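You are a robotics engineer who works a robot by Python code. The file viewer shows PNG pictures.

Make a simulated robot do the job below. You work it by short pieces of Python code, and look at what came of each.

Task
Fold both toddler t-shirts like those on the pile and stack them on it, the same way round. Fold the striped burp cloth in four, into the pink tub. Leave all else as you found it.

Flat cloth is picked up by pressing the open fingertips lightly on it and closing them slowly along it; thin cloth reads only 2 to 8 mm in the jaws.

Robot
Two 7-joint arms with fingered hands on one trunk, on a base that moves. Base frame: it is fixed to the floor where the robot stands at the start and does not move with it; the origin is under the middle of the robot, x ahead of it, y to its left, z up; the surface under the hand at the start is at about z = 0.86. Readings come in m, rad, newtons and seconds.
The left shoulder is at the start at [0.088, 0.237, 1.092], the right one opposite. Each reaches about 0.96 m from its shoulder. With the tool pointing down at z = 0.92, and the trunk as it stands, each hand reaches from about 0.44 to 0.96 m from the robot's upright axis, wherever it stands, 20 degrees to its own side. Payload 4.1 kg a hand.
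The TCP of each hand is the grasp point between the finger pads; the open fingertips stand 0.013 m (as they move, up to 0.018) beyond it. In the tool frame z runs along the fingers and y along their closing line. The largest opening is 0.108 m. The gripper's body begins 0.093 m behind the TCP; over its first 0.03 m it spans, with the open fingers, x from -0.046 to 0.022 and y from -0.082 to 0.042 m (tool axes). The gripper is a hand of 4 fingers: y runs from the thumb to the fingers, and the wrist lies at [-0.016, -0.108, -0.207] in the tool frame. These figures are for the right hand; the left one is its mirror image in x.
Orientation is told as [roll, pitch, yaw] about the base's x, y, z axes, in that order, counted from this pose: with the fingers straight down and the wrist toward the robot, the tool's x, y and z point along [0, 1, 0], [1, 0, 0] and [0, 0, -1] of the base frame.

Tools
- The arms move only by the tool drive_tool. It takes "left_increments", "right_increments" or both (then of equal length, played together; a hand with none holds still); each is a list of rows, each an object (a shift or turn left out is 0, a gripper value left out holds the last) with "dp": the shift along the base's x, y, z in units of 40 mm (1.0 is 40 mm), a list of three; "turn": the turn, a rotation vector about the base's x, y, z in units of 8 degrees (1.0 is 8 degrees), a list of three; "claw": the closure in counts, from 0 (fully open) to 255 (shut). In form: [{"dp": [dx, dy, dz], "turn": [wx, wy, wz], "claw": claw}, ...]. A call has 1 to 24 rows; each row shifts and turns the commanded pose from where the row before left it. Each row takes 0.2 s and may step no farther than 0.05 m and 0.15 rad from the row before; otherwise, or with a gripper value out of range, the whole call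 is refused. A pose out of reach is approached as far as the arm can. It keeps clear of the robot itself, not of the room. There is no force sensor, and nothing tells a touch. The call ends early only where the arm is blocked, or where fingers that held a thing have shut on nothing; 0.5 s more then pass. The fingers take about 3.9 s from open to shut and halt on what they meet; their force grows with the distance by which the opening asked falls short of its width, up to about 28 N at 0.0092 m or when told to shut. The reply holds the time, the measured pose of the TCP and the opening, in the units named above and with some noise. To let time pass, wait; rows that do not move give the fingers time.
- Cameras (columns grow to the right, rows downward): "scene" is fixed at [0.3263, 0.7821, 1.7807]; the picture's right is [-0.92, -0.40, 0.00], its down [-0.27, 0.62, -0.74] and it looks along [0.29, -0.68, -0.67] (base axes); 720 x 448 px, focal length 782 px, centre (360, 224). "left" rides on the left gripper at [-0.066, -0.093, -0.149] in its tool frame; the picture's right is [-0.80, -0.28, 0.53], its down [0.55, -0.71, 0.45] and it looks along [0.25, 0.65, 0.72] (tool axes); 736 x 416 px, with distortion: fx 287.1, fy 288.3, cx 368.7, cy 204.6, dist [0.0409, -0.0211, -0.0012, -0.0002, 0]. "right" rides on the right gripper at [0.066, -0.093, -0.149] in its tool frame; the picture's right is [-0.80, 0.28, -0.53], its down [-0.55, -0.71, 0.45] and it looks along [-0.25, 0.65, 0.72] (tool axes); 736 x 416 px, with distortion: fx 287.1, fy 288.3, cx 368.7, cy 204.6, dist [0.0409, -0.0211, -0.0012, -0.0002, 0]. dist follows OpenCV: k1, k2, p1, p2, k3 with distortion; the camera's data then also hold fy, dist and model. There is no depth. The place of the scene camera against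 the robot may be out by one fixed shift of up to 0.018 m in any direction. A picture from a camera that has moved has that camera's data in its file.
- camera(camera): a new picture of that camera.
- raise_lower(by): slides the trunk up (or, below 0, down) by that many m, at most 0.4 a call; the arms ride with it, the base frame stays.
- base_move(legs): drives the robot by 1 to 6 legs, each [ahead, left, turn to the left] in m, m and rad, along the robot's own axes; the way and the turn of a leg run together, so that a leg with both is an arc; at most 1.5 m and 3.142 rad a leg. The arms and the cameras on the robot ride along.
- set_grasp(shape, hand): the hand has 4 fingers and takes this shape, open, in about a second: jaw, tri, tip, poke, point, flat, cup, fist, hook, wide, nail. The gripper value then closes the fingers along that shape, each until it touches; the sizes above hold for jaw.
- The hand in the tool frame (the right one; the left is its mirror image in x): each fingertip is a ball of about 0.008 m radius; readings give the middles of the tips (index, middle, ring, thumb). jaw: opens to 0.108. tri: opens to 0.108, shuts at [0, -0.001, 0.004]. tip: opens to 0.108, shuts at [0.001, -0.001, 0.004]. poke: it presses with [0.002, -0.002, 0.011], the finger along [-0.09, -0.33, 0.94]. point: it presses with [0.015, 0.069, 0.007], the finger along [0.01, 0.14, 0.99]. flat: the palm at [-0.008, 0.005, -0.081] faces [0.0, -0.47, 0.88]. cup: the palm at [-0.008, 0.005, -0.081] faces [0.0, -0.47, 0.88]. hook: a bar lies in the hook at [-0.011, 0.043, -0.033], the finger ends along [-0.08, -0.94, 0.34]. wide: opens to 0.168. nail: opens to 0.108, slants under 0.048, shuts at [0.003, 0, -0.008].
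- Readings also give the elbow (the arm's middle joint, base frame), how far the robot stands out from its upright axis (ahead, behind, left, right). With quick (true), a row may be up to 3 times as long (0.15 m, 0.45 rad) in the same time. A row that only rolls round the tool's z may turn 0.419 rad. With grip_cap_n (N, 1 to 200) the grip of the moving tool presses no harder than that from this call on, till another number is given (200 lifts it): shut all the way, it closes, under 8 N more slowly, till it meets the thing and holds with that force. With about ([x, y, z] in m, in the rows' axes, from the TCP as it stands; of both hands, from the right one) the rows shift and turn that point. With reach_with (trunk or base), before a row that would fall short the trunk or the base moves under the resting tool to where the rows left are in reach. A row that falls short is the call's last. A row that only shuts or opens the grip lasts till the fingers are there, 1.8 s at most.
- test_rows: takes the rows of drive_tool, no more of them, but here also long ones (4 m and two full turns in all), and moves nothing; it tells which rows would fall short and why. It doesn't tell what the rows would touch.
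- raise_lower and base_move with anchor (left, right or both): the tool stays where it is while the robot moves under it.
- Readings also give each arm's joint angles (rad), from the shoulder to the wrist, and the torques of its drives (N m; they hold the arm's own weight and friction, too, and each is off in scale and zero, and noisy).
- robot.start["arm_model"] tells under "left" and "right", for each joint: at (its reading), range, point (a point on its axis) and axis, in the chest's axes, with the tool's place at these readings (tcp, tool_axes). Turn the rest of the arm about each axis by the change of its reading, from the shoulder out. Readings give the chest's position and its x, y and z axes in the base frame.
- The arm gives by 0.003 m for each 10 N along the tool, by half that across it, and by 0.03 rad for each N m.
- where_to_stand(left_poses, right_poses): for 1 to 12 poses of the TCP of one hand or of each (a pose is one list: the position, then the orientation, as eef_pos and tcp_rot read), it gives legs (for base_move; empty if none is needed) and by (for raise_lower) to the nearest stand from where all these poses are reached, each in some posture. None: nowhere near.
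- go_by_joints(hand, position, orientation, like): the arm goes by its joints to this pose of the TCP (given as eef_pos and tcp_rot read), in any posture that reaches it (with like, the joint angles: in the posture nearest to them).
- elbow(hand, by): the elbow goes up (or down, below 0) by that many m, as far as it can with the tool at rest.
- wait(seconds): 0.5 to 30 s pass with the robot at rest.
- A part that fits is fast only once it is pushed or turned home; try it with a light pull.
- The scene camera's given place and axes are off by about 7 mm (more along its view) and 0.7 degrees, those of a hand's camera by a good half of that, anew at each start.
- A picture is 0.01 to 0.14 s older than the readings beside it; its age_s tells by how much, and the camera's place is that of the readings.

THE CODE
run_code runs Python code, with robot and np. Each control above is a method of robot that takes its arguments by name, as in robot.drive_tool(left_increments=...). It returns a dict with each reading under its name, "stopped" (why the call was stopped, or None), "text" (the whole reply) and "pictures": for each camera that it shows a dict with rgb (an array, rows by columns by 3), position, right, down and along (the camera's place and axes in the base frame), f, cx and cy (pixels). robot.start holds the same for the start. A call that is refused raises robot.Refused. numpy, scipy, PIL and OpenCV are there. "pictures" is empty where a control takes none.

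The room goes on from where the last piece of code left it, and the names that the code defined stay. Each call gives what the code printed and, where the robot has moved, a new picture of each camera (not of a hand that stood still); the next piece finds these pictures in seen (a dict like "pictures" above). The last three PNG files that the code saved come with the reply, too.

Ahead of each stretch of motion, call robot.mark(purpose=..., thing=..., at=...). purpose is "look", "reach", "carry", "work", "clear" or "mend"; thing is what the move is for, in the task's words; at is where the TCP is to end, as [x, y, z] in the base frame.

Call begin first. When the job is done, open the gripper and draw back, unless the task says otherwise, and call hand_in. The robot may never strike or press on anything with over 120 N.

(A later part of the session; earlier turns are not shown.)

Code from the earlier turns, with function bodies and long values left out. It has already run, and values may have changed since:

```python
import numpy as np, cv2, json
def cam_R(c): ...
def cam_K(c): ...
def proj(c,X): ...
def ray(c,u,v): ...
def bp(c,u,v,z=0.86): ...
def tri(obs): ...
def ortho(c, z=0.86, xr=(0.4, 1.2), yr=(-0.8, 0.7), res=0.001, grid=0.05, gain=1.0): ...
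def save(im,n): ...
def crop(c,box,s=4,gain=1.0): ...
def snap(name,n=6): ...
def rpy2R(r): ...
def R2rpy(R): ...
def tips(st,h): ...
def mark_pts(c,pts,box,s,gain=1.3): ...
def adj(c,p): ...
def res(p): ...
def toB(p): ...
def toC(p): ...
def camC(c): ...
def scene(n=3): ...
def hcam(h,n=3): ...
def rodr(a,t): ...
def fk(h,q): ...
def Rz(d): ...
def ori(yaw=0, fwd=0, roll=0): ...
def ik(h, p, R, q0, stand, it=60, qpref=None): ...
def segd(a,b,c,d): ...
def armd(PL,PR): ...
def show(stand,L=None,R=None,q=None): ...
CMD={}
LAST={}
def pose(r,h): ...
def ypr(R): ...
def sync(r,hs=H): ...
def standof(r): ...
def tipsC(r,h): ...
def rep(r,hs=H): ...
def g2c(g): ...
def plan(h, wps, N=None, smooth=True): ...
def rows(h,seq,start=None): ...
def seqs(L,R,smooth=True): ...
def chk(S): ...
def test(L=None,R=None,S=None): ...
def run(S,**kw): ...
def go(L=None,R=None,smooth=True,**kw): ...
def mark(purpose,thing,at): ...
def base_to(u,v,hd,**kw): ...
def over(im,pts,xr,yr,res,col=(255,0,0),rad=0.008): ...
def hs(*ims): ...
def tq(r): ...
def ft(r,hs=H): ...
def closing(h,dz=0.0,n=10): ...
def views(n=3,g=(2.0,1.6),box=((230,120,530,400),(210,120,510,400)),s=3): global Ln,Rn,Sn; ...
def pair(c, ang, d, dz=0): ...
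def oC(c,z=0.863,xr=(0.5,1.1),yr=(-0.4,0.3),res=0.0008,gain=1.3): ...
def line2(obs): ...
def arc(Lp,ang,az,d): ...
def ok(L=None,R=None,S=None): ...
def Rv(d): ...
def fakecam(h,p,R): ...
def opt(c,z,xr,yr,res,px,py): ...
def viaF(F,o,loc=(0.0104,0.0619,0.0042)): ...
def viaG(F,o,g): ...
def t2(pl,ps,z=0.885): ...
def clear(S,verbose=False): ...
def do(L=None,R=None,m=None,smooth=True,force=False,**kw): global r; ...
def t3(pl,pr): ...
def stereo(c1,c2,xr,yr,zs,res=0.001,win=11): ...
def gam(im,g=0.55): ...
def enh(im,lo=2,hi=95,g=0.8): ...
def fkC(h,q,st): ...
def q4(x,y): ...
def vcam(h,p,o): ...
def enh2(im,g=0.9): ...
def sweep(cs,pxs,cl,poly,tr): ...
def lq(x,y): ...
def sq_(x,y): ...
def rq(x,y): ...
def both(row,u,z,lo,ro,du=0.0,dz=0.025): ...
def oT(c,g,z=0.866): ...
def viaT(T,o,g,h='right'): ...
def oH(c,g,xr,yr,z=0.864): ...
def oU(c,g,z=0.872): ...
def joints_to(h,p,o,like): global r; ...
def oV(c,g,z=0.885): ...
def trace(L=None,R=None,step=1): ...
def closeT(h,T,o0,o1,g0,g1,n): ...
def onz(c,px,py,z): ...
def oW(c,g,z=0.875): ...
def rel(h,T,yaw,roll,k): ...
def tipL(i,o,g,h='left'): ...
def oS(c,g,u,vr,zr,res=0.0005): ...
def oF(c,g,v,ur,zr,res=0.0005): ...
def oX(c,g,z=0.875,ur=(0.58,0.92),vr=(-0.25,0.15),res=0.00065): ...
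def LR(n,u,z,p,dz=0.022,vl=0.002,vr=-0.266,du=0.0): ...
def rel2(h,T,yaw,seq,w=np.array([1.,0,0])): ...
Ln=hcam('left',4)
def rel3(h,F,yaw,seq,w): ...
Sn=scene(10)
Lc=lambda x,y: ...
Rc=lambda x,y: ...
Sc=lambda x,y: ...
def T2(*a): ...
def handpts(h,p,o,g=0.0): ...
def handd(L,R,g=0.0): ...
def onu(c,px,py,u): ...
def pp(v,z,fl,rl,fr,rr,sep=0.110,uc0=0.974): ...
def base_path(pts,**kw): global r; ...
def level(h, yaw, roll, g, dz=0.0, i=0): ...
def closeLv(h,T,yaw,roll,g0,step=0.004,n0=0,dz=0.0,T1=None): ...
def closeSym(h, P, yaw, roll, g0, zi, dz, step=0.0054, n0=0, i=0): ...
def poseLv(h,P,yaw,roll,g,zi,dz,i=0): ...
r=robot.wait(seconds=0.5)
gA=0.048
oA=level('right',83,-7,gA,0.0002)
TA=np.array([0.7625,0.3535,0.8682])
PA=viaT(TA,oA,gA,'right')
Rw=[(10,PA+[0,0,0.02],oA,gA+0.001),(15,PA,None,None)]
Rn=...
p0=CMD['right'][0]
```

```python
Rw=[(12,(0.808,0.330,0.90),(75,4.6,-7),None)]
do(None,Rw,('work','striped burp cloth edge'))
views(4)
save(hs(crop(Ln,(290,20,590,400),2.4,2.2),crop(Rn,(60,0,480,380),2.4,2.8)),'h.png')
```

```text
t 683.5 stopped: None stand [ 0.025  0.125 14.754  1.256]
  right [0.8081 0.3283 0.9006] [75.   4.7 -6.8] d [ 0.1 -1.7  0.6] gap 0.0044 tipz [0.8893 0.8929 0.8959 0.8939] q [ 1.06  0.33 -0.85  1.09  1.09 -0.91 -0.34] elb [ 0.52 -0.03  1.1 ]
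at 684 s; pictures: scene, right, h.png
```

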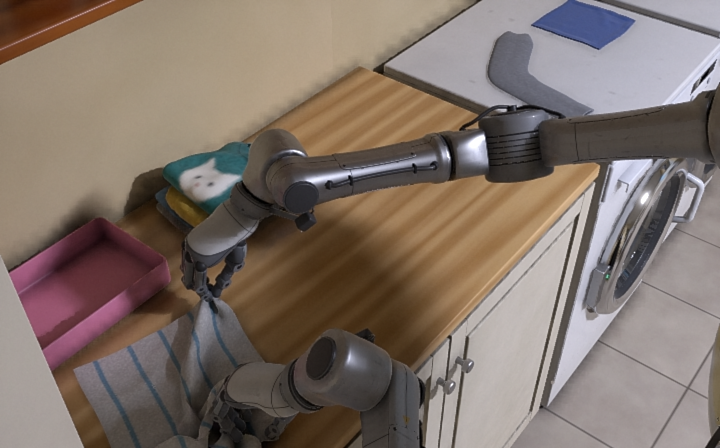

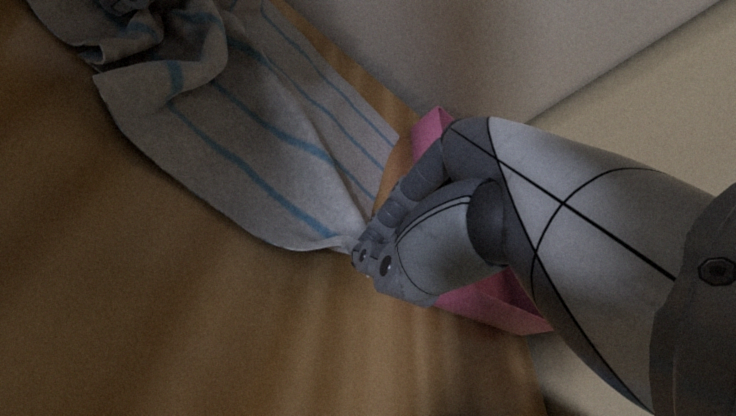

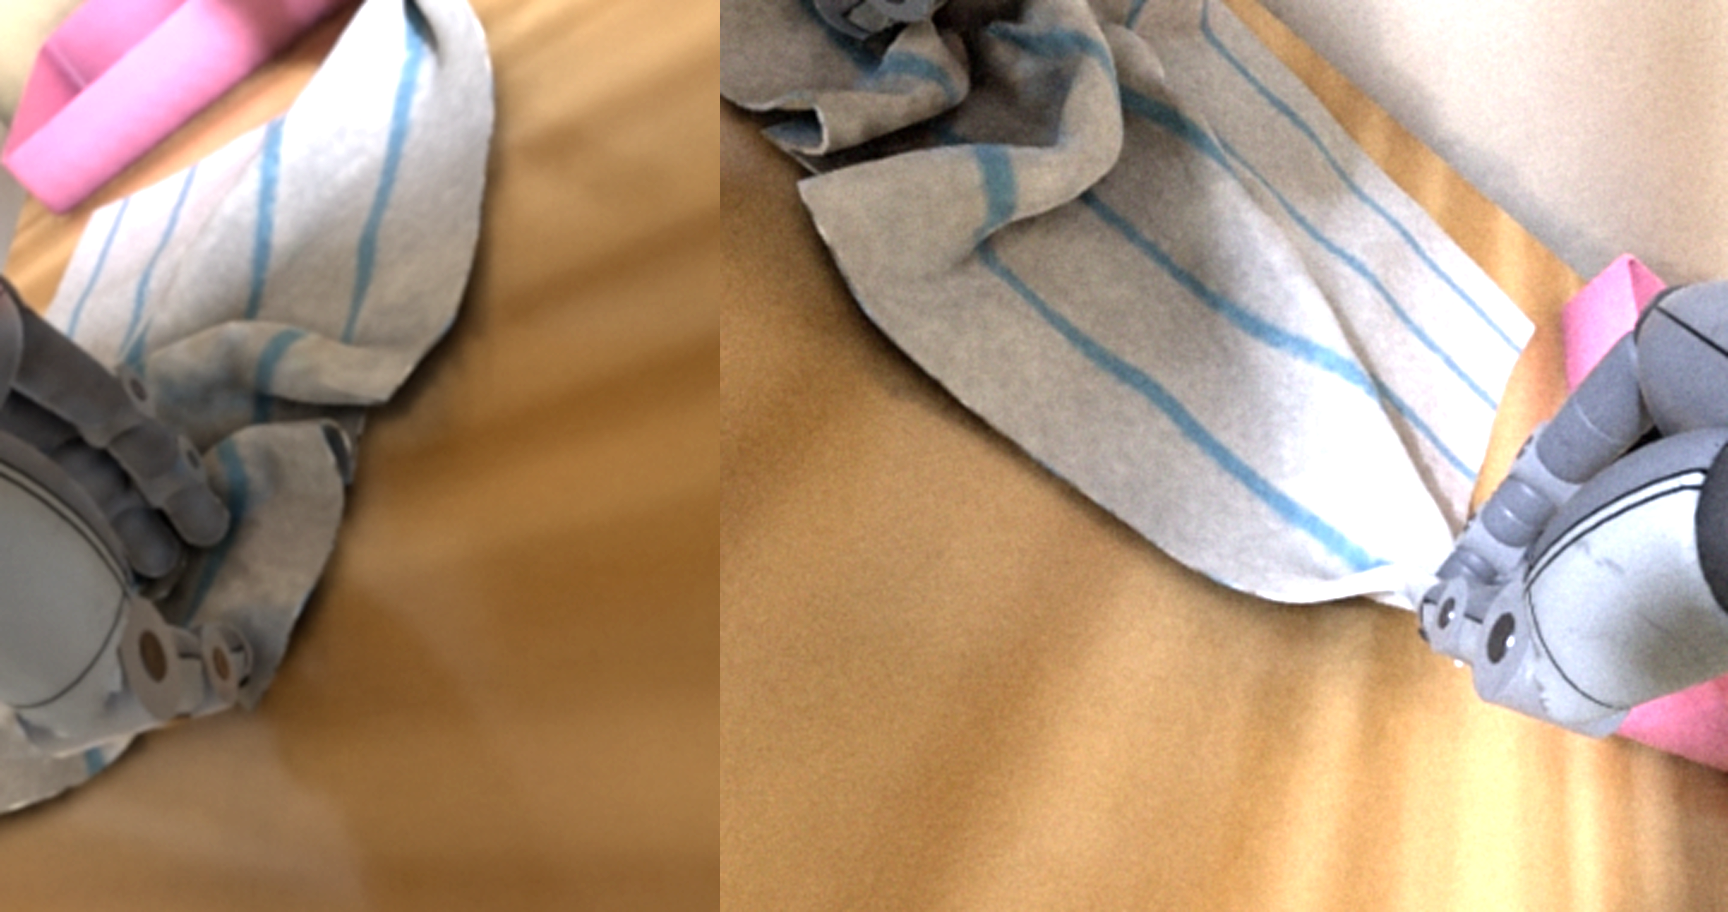

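```python
views(8)
save(hs(crop(Ln,(330,160,470,330),5.3,2.5),crop(Rn,(0,0,170,110),5.3,3.3)),'h.png')
print(np.round(tipsC(LAST['r'],'left'),4))
save(hs(oX(Ln,2.0,0.862,(0.54,0.72),(0.35,0.52),0.00025),oX(Sn,1.8,0.862,(0.54,0.90),(0.28,0.62),0.0005)),'o.png')
```

```text
[[0.6248 0.4484 0.874 ]
 [0.6212 0.4655 0.8747]
 [0.611  0.4812 0.8796]
 [0.5842 0.4455 0.8705]]
at 684 s; pictures: h.png, o.png
```

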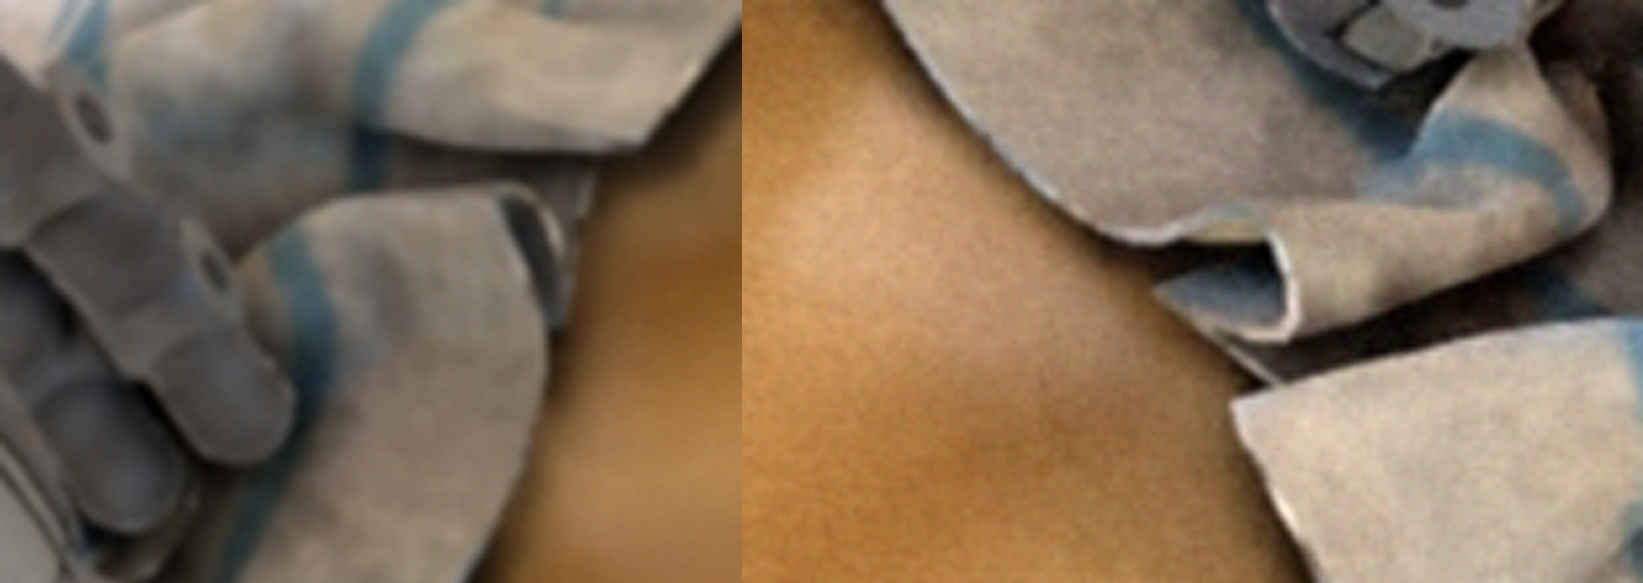

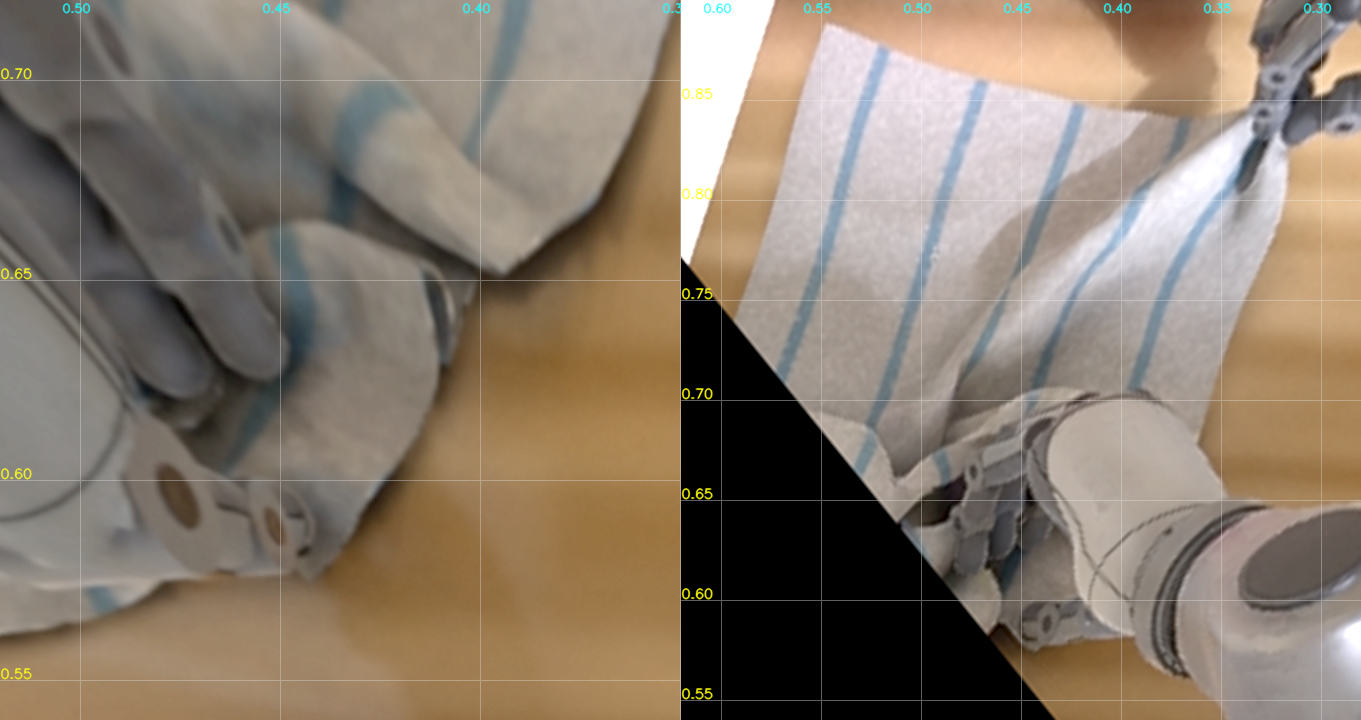

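```python
Rw=[(8,(0.765,0.225,0.935),(55,4.6,-7),None),(17,(0.685,0.14,0.94),(32,4.6,-6),None)]
trace(None,Rw,4)
do(None,Rw,('work','striped burp cloth edge'))
views(4)
save(hs(crop(Ln,(290,0,736,416),2,2.0),crop(Rn,(0,0,500,416),2,2.6)),'h.png')
save(hs(oX(Sn,1.8,0.865,(0.50,0.95),(0.05,0.62),0.0008),oX(Rn,2.4,0.865,(0.50,0.95),(0.05,0.62),0.0008)),'o.png')
```

```text
0  r [ 1.05  0.35 -0.85  1.11  1.06 -0.91 -0.28] el [ 0.51 -0.04  1.1 ] e 0.000 0.24
4  r [ 0.94  0.5  -0.84  1.43  0.85 -1.    0.07] el [ 0.5  -0.11  1.08] e 0.000 0.27
8  r [ 0.83  0.59 -0.82  1.66  0.68 -1.11  0.33] el [ 0.49 -0.16  1.07] e 0.000 0.29
12  r [ 0.74  0.65 -0.8   1.85  0.53 -1.24  0.57] el [ 0.47 -0.19  1.05] e 0.000 0.31
16  r [ 0.65  0.68 -0.8   2.02  0.39 -1.39  0.78] el [ 0.44 -0.22  1.03] e 0.000 0.32
every row is in reach
t 687.4 stopped: None stand [ 0.025  0.125 14.754  1.256]
  right [0.6851 0.1374 0.9412] [31.9  4.7 -6.1] d [ 0.1 -2.6  1.2] gap 0.0043 tipz [0.9299 0.9337 0.9361 0.9346] q [ 0.6   0.63 -0.73  2.05  0.35 -1.46  0.72] elb [ 0.44 -0.21  1.01]
at 688 s; pictures: scene, right, h.png, o.png
```

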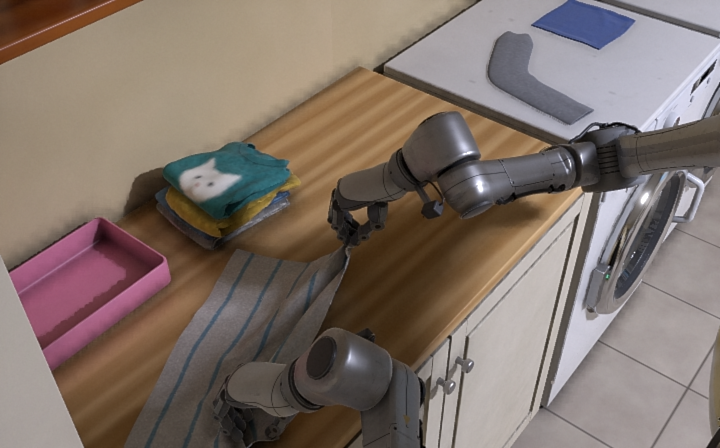

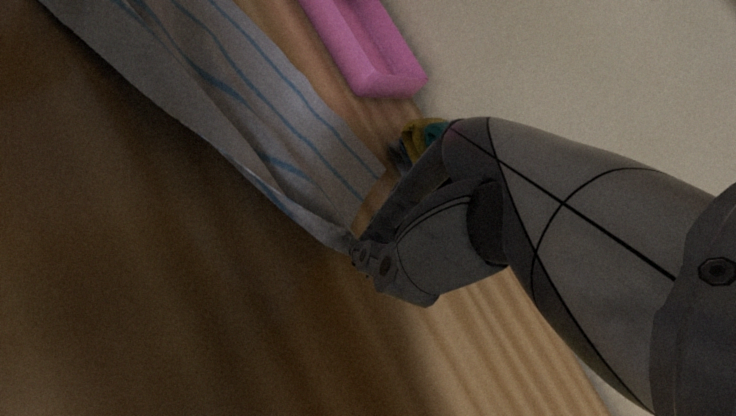

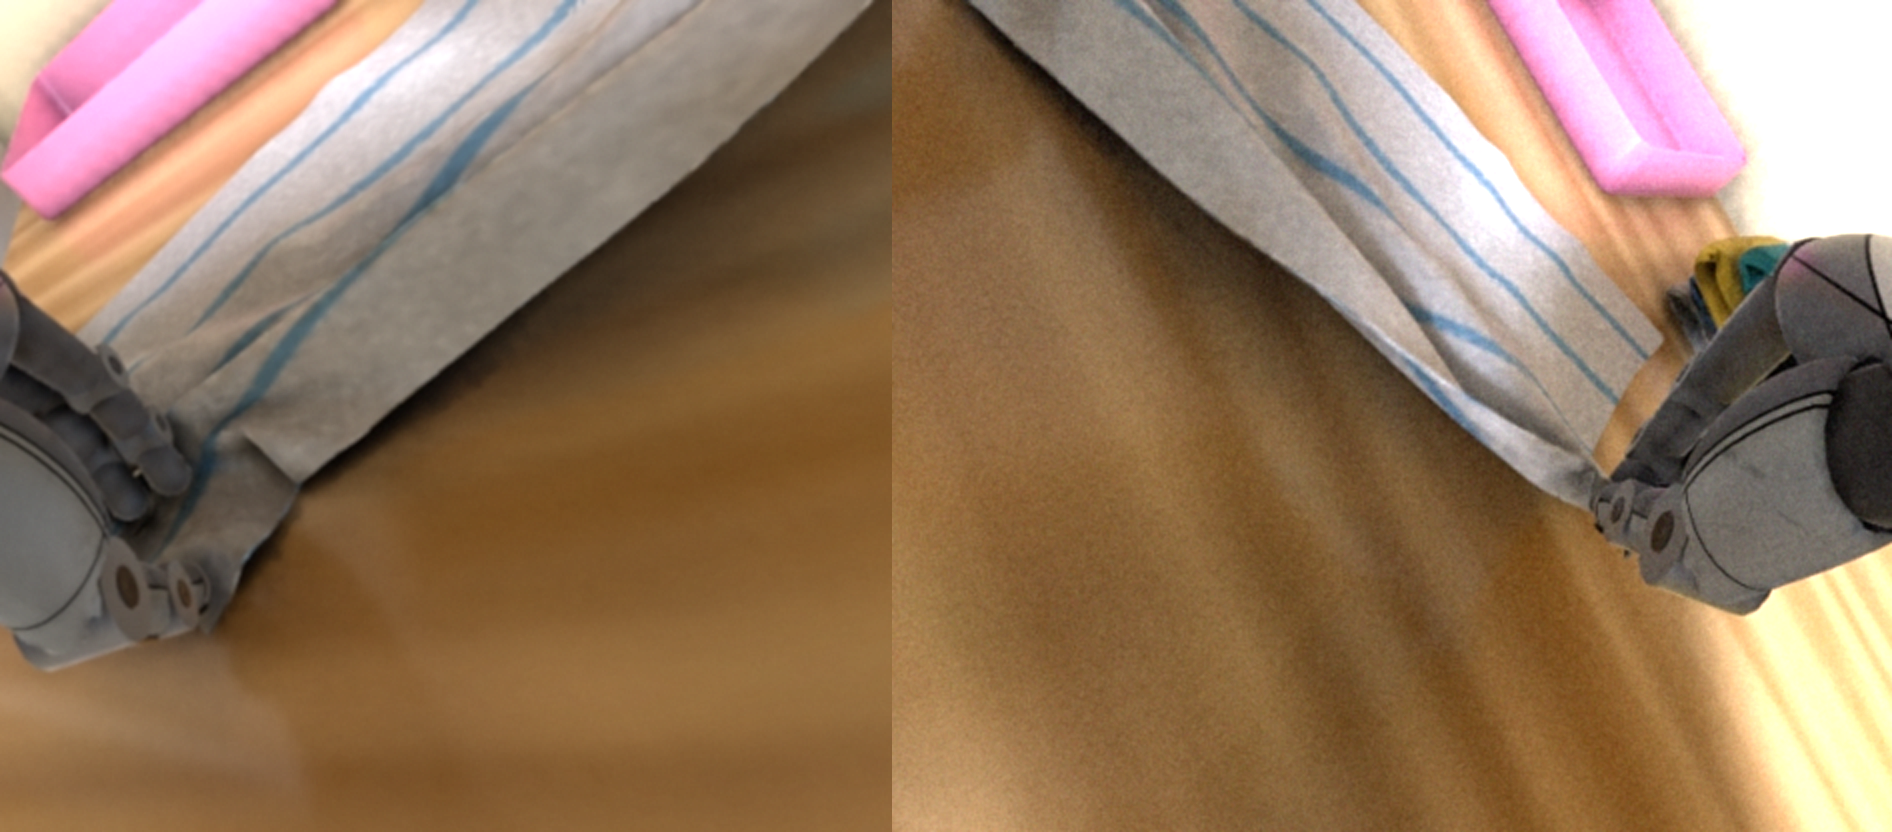

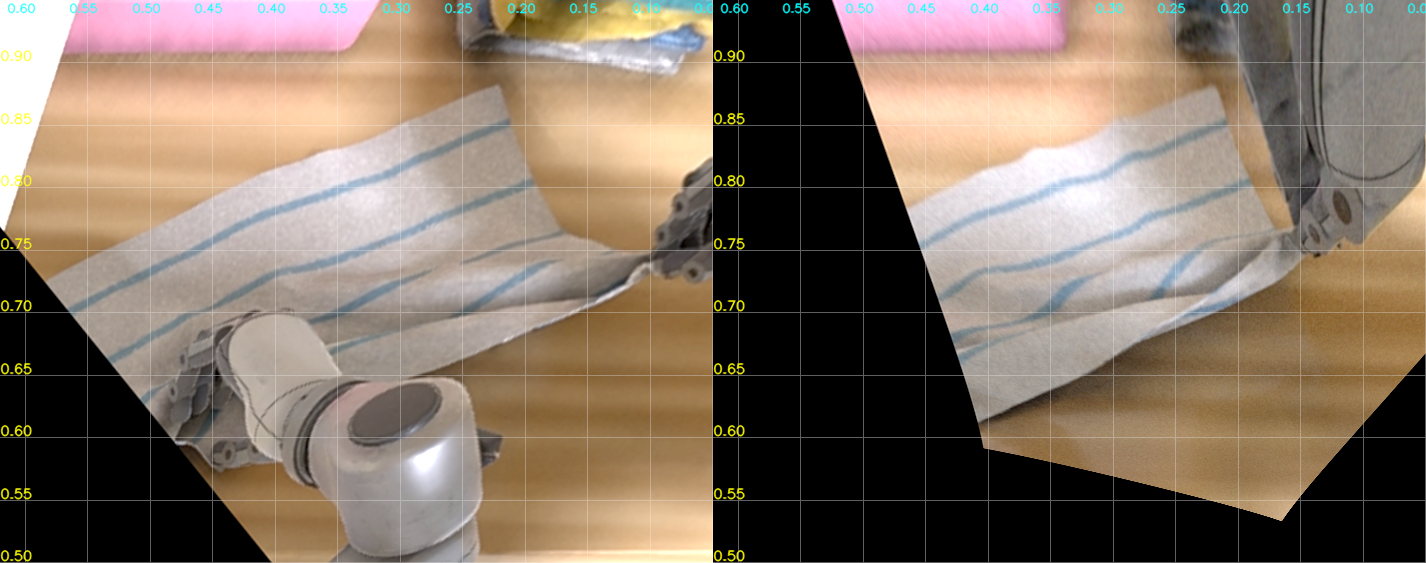

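```python
Tn=np.array([0.5848,0.4452,0.8682])
Lw=[(6,viaT(Tn,(15,24,3),0.027,'left'),(15,24,3),None)]
Lw=[(k,viaT(Tn,(17-k/3,7.5+2.8*k,3),0.027,'left'),(17-k/3,7.5+2.8*k,3),None) for k in range(1,7)]
Rw=[(11,(0.672,0.090,0.905),(27,4.6,-6),None)]
trace(Lw,Rw,5)
do(Lw,Rw,('work','striped burp cloth edge'))
views(4)
save(hs(crop(Ln,(290,0,736,416),2,2.0),crop(Rn,(0,0,500,416),2,2.6)),'h.png')
save(hs(oX(Sn,1.8,0.865,(0.50,0.95),(0.03,0.62),0.0008),oX(Ln,2.0,0.863,(0.52,0.745),(0.28,0.52),0.0004)),'o.png')
```

```text
0  l [ 0.56  0.64 -0.93  1.91  0.06 -1.37  1.17] el [0.2  0.61 1.  ] e 0.000 r [ 0.6   0.63 -0.73  2.02  0.36 -1.43  0.72] el [ 0.43 -0.21  1.01] e 0.000 0.33
5  l [ 0.45  0.64 -0.94  1.91 -0.28 -1.21  1.26] el [0.16 0.61 0.98] e 0.000 r [ 0.55  0.68 -0.75  2.04  0.33 -1.4   0.76] el [ 0.42 -0.23  1.01] e 0.000 0.35
10  l [ 0.43  0.62 -0.91  1.91 -0.28 -1.2   1.23] el [0.16 0.6  0.97] e 0.000 r [ 0.51  0.72 -0.76  2.06  0.3  -1.37  0.81] el [ 0.4  -0.25  1.01] e 0.000 0.37
every row is in reach
t 690.5 stopped: None stand [ 0.025  0.125 14.754  1.256]
  left [0.6026 0.4489 0.8837] [15.3 24.2  2.9] d [-0.3  0.   4. ] gap 0.0355 tipz [0.8818 0.8837 0.8875 0.8628] q [ 0.44  0.66 -0.95  1.96 -0.28 -1.24  1.26] elb [0.16 0.61 0.98]
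  right [0.6715 0.0882 0.9057] [27.2  4.5 -6.2] d [-0.5 -1.8  0.7] gap 0.0042 tipz [0.8944 0.8983 0.9007 0.8991] q [ 0.47  0.68 -0.7   2.09  0.28 -1.42  0.75] elb [ 0.4  -0.24  1.  ]
at 691 s; pictures: scene, right, left, h.png, o.png
```

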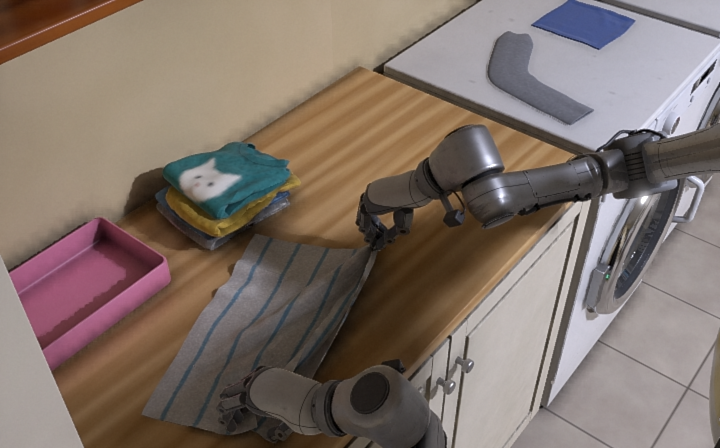

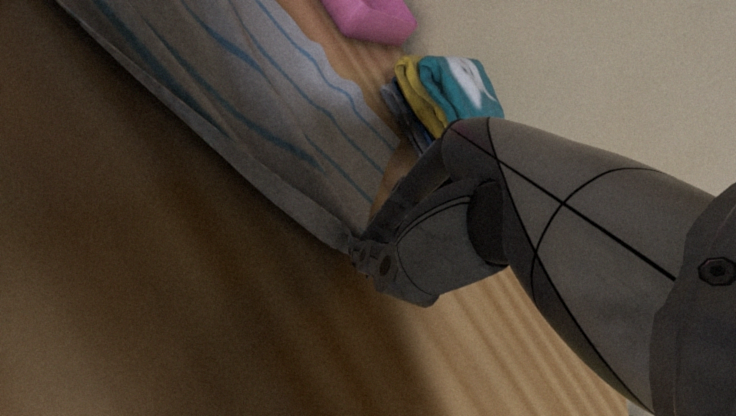

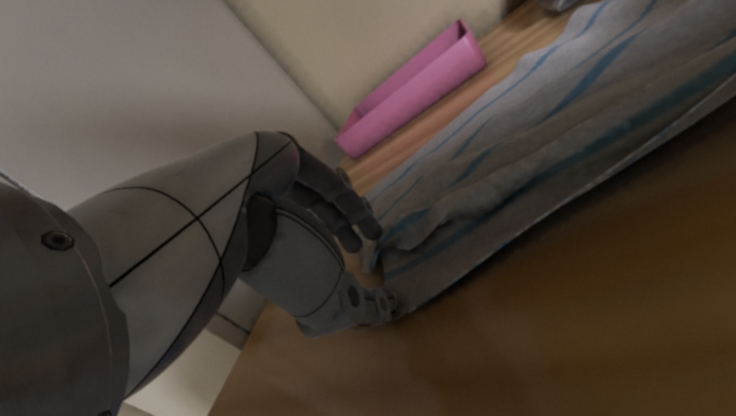

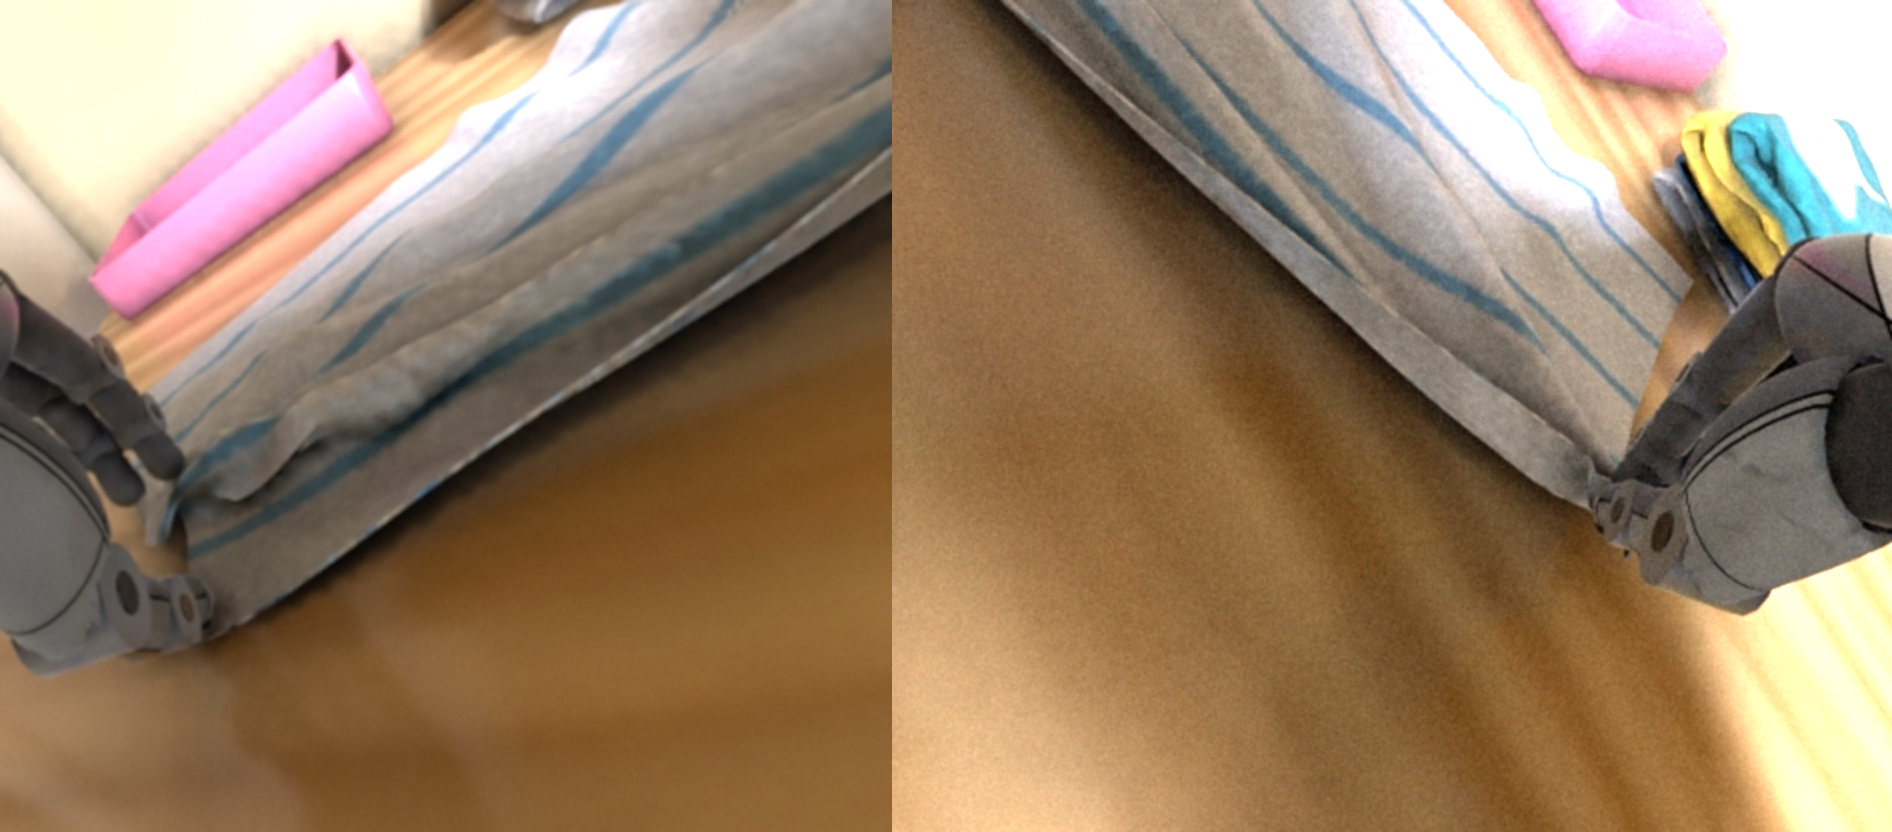

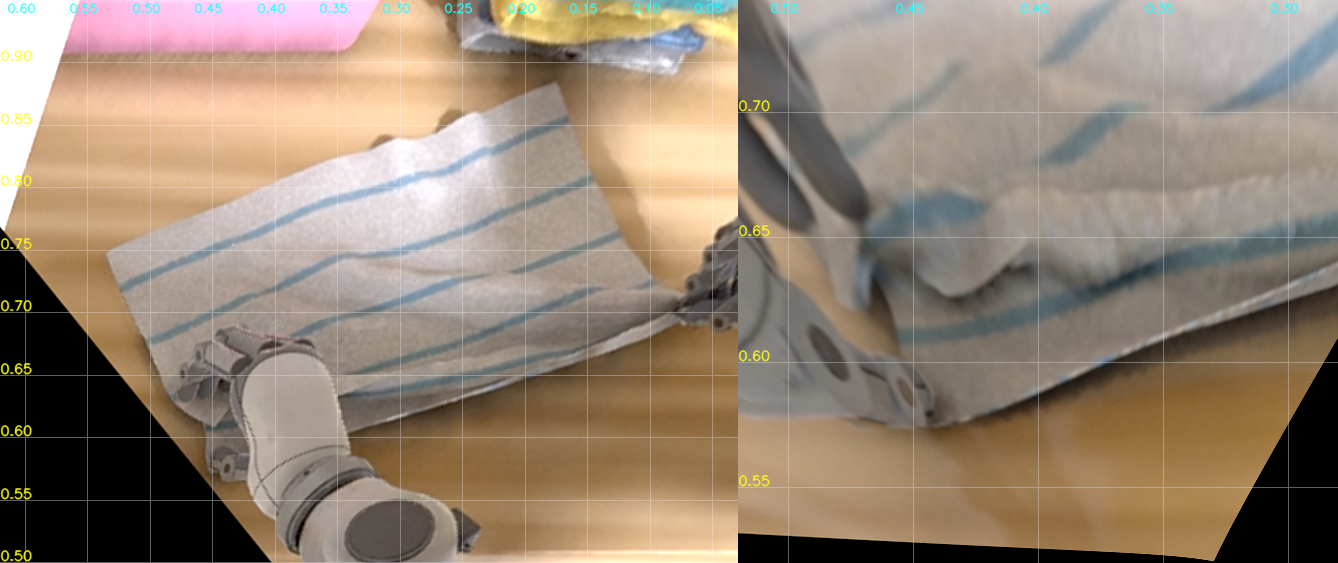

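```python
print(np.round(tipsC(LAST['r'],'left'),4),CMD['left'][2])
Tn=np.array([0.5830,0.4448,0.8672]); gB=0.046; oB=level('left',8,3,gB,-0.0006)
Lw=[(1,viaT(Tn,(14,23,3),0.038,'left'),(14,23,3),0.041),(2,viaT(Tn,(13,21,3),0.043,'left'),(13,21,3),0.0462),(3,viaT(Tn,(12,19,3),gB,'left'),(12,19,3),None)]
for k in range(1,8):
    f=k/7; o=tuple(np.array((12,19,3))*(1-f)+np.array(oB)*f); Lw.append((3+k,viaT(Tn,o,gB,'left'),o,None))
Rw=[(8,(0.670,0.098,0.898),None,None)]
print(oB,[np.round(Lw[-1][1]+tipL(i,oB,gB,'left'),4) for i in range(4)])
if do(Lw,Rw,('reach','striped burp cloth corner'),smooth=False):
    print(np.round(tipsC(r,'left'),4))
    views(4); save(hs(crop(Ln,(320,160,520,360),4,2.4),crop(Sn,(180,348,280,448),8,1.9)),'h.png')
```

```text
[[0.6289 0.4484 0.8898]
 [0.6232 0.4654 0.8917]
 [0.6172 0.4817 0.8955]
 [0.5809 0.4448 0.8708]] 170
(8, 2.0285531034299322, 3) [array([0.646 , 0.4422, 0.8678]), array([0.6435, 0.46  , 0.8685]), array([0.6407, 0.4786, 0.8732]), array([0.583 , 0.4448, 0.8672])]
t 693.9 stopped: None stand [ 0.025  0.125 14.754  1.256]
  left [0.6127 0.4461 0.874 ] [8.  1.6 2.9] d [-1.2 -0.4  2.8] gap 0.0469 tipz [0.8623 0.8633 0.8678 0.8619] q [ 0.65  0.71 -0.94  1.92  0.34 -1.33  1.03] elb [0.22 0.63 1.03]
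  right [0.6698 0.0964 0.8987] [27.   4.6 -6.1] d [-0.2 -1.6  0.7] gap 0.0042 tipz [0.8874 0.8912 0.8936 0.8921] q [ 0.46  0.66 -0.72  2.07  0.25 -1.41  0.76] elb [ 0.4  -0.24  0.99]
[[0.6438 0.4426 0.8703]
 [0.6408 0.4615 0.8713]
 [0.6394 0.4776 0.8758]
 [0.5799 0.4453 0.8699]]
at 694 s; pictures: scene, right, left, h.png
```

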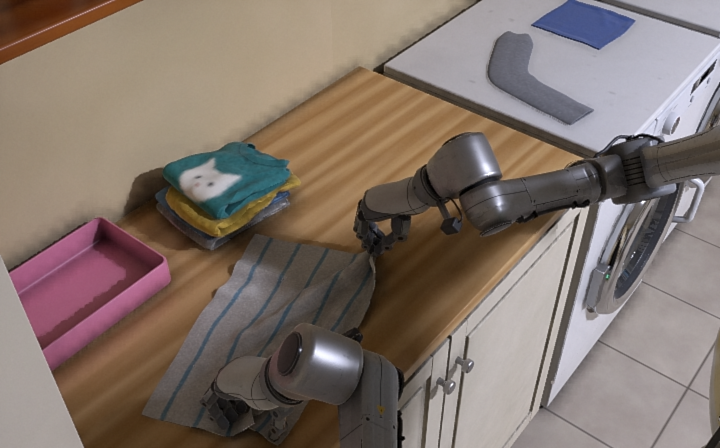

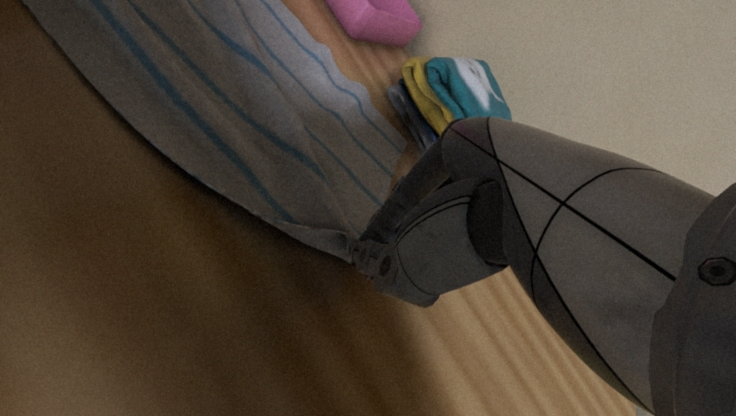

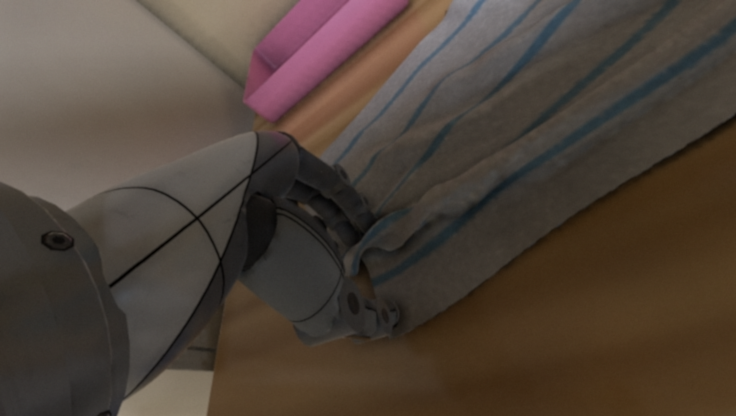

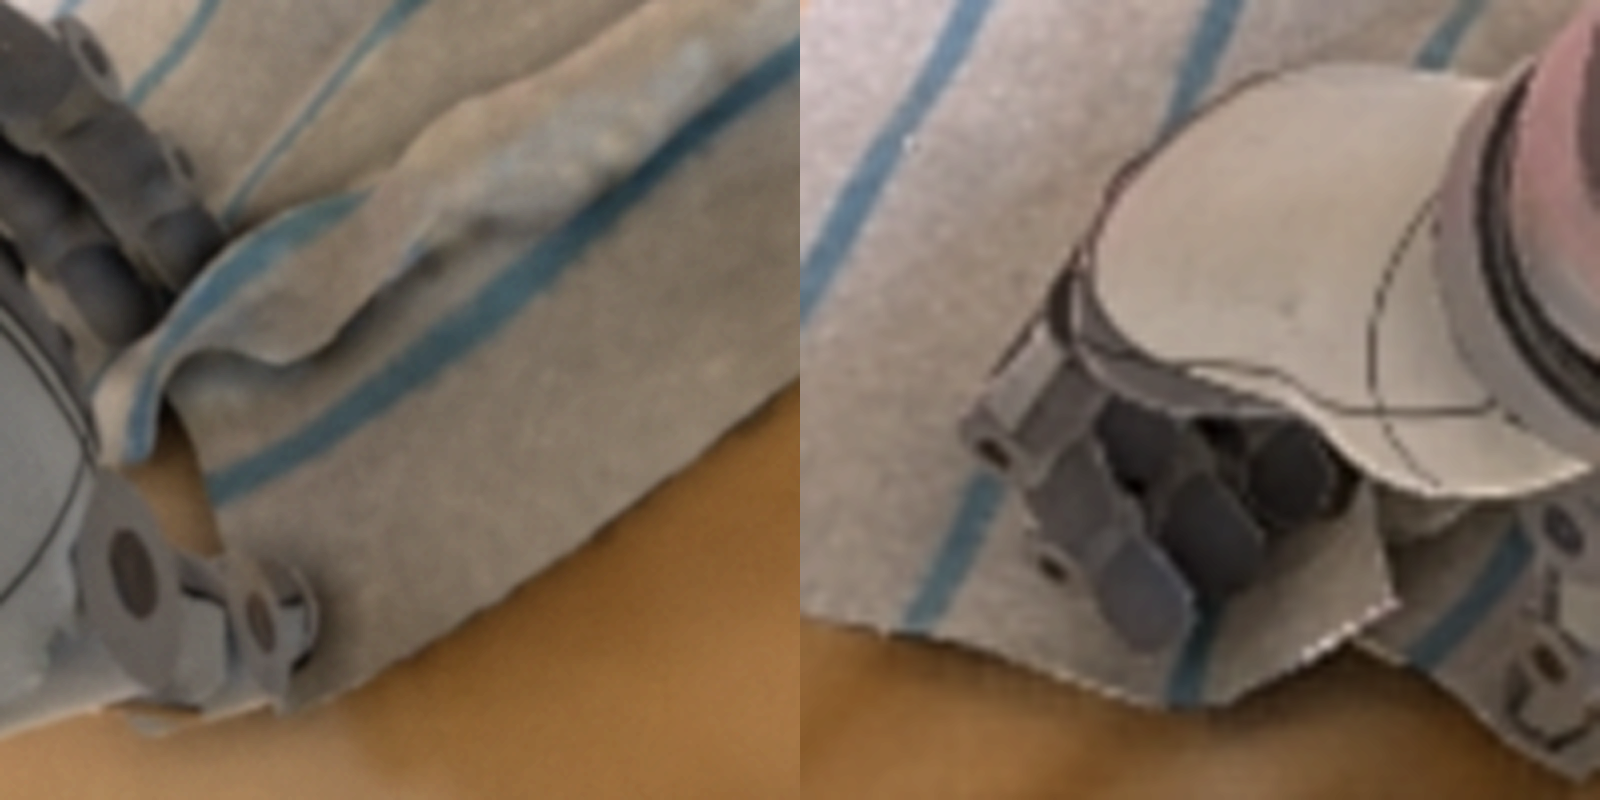

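```python
print(np.round(onz(Ln,390,339.5,0.861),4),np.round(onz(Ln,371,282.5,0.861),4),np.round(onz(Ln,520,255,0.861),4))
print('front edge',np.round(onz(Ln,207,415,0.86),4),np.round(onz(Ln,220,320,0.86),4),np.round(onz(Sn,350,443,0.86),4),np.round(onz(Sn,440,345,0.86),4))
dirB=np.array([np.cos(np.radians(8)),np.sin(np.radians(8)),0]); Lw=[]
for k in range(1,12):
    g=0.046+0.005*k; o=level('left',8,3,g,-0.001); Lw.append((k,viaT(Tn-dirB*0.005*k+[0,0,0.0003],o,g,'left'),o,g))
Lw.append((13,Lw[-1][1]-dirB*0.004,None,None))
Rw=[(13,(0.615,0.092,0.898),(25,4.6,-6),None)]
print([np.round(Lw[-1][1]+tipL(i,Lw[-2][2],0.101,'left'),4) for i in range(4)])
trace(Lw,Rw,6)
if do(Lw,Rw,('work','striped burp cloth corner'),smooth=False):
    print(np.round(tipsC(r,'left'),4))
    views(4); save(hs(crop(Ln,(260,136,600,416),2.8,2.4),oX(Sn,1.8,0.865,(0.48,0.95),(0.03,0.60),0.0006)),'h.png')
```

```text
[0.5696 0.45   0.861 ] [0.6072 0.4562 0.861 ] [0.5868 0.366  0.861 ]
front edge [0.5637 0.6279 0.86  ] [0.6388 0.632  0.86  ] [0.4958 0.3865 0.86  ] [0.4975 0.173  0.86  ]
[array([0.6426, 0.4376, 0.8685]), array([0.6401, 0.4554, 0.8692]), array([0.6373, 0.474 , 0.8739]), array([0.5246, 0.4366, 0.8675])]
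0  l [ 0.65  0.69 -0.95  1.88  0.33 -1.31  1.03] el [0.22 0.63 1.03] e 0.000 r [ 0.47  0.66 -0.73  2.05  0.26 -1.4   0.77] el [ 0.39 -0.23  0.99] e 0.000 0.35
6  l [ 0.64  0.71 -0.95  1.93  0.33 -1.34  1.05] el [0.21 0.63 1.03] e 0.000 r [ 0.44  0.68 -0.76  2.13  0.22 -1.44  0.83] el [ 0.38 -0.24  0.99] e 0.000 0.35
12  l [ 0.62  0.72 -0.96  1.97  0.32 -1.36  1.06] el [0.21 0.64 1.03] e 0.000 r [ 0.42  0.69 -0.8   2.19  0.18 -1.48  0.88] el [ 0.38 -0.25  0.99] e 0.000 0.35
every row is in reach
t 697.0 stopped: None stand [ 0.025  0.125 14.754  1.257]
  left [0.5828 0.4388 0.8734] [8.1 1.5 2.9] d [-0.6  0.7  1.8] gap 0.1012 tipz [0.8619 0.8632 0.8674 0.8608] q [ 0.61  0.74 -0.96  2.01  0.31 -1.37  1.07] elb [0.2  0.64 1.03]
  right [0.615  0.0903 0.8988] [25.2  4.7 -5.9] d [-0.  -1.7  0.8] gap 0.0042 tipz [0.8875 0.8913 0.8936 0.8922] q [ 0.38  0.66 -0.76  2.22  0.15 -1.51  0.83] elb [ 0.37 -0.25  0.98]
[[0.6417 0.4374 0.8699]
 [0.6391 0.4573 0.8712]
 [0.6361 0.474  0.8754]
 [0.5242 0.4378 0.8688]]
at 697 s; pictures: scene, right, left, h.png
```

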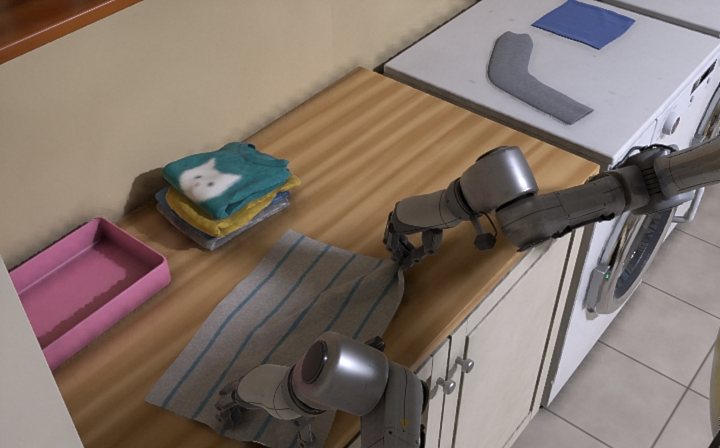

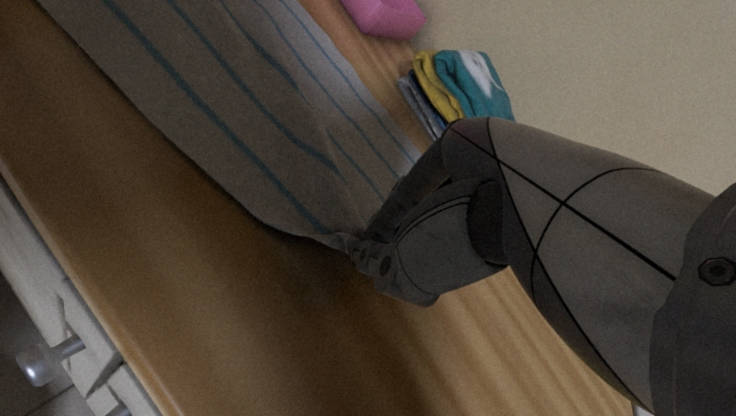

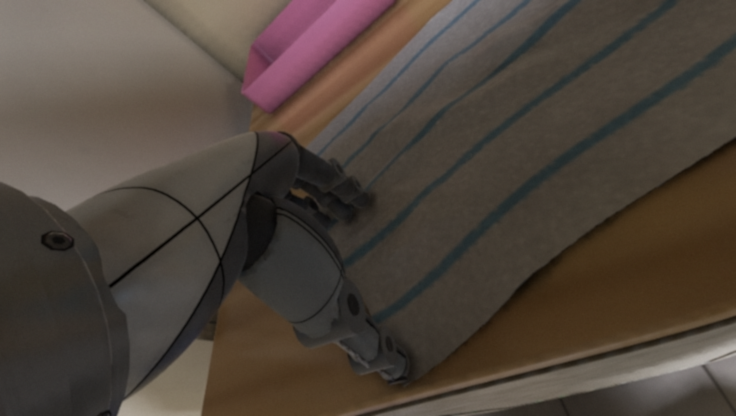

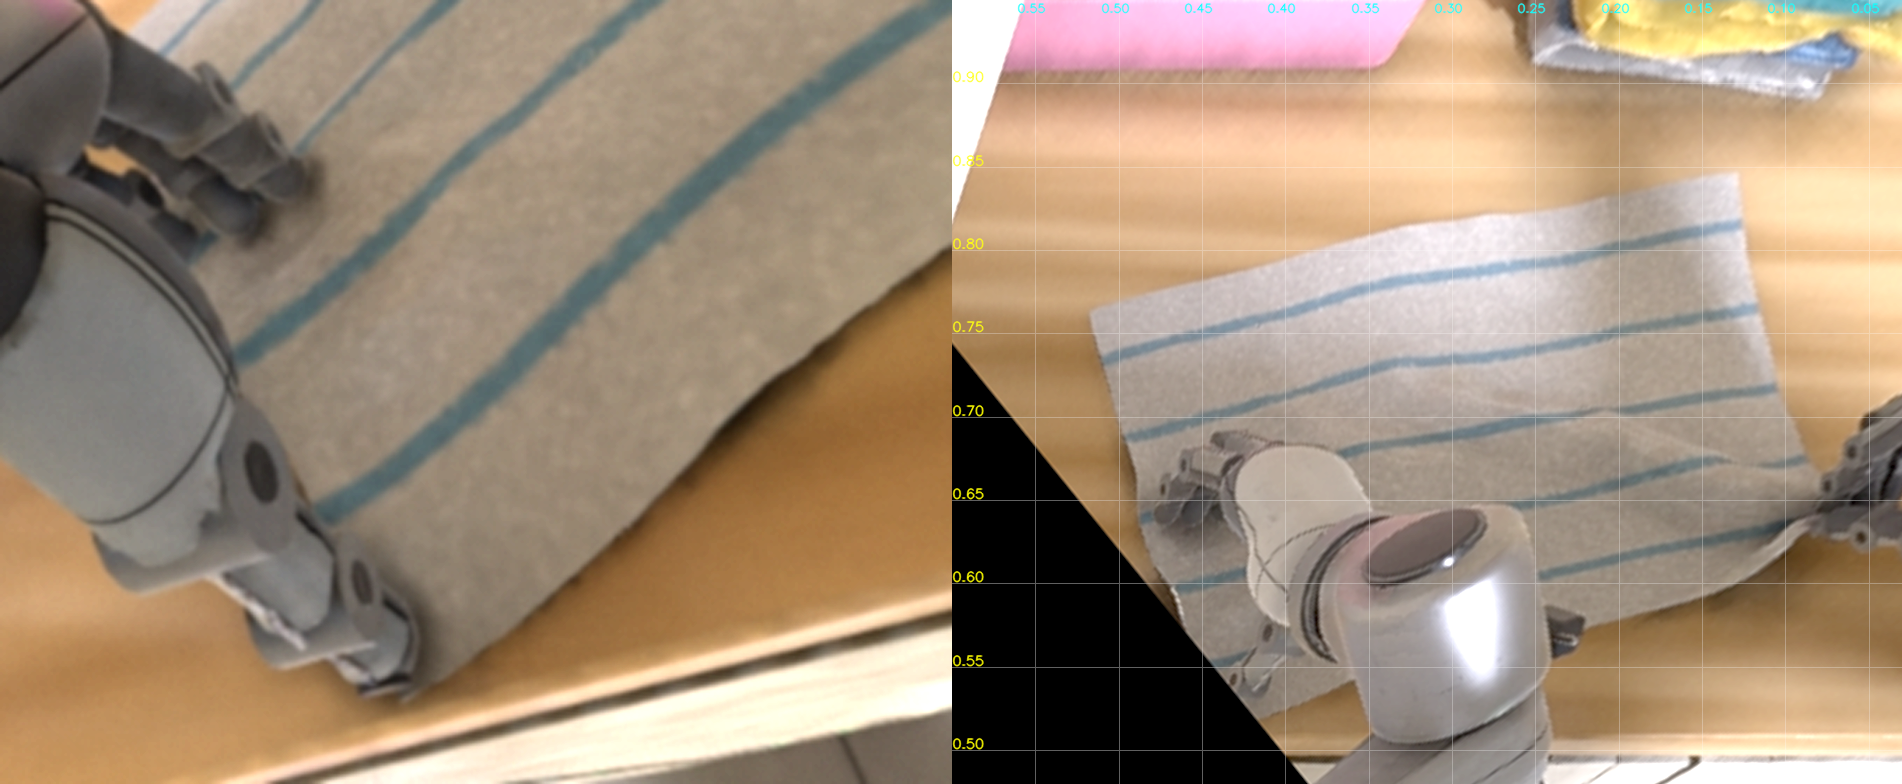

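```python
save(hs(oX(Ln,2.0,0.861,(0.46,0.66),(0.28,0.52),0.0003),oX(Rn,2.6,0.861,(0.44,0.64),(0.04,0.28),0.0003)),'o.png')
save(oF(Ln,2.0,0.35,(0.44,0.6),(0.78,0.9),0.0003),'s.png') if False else None
for p in [(405,387),(520,284),(530,368),(530,378),(530,395)]: print(p,np.round(onz(Ln,*p,0.861),4))
print(np.round(Ln['position'],3))
```

```text
(405, 387) [0.5154 0.4389 0.861 ]
(520, 284) [0.5436 0.365  0.861 ]
(530, 368) [0.5102 0.3772 0.861 ]
(530, 378) [0.5068 0.3789 0.861 ]
(530, 395) [0.5013 0.3817 0.861 ]
[0.497 0.353 1.018]
at 697 s; pictures: o.png
```

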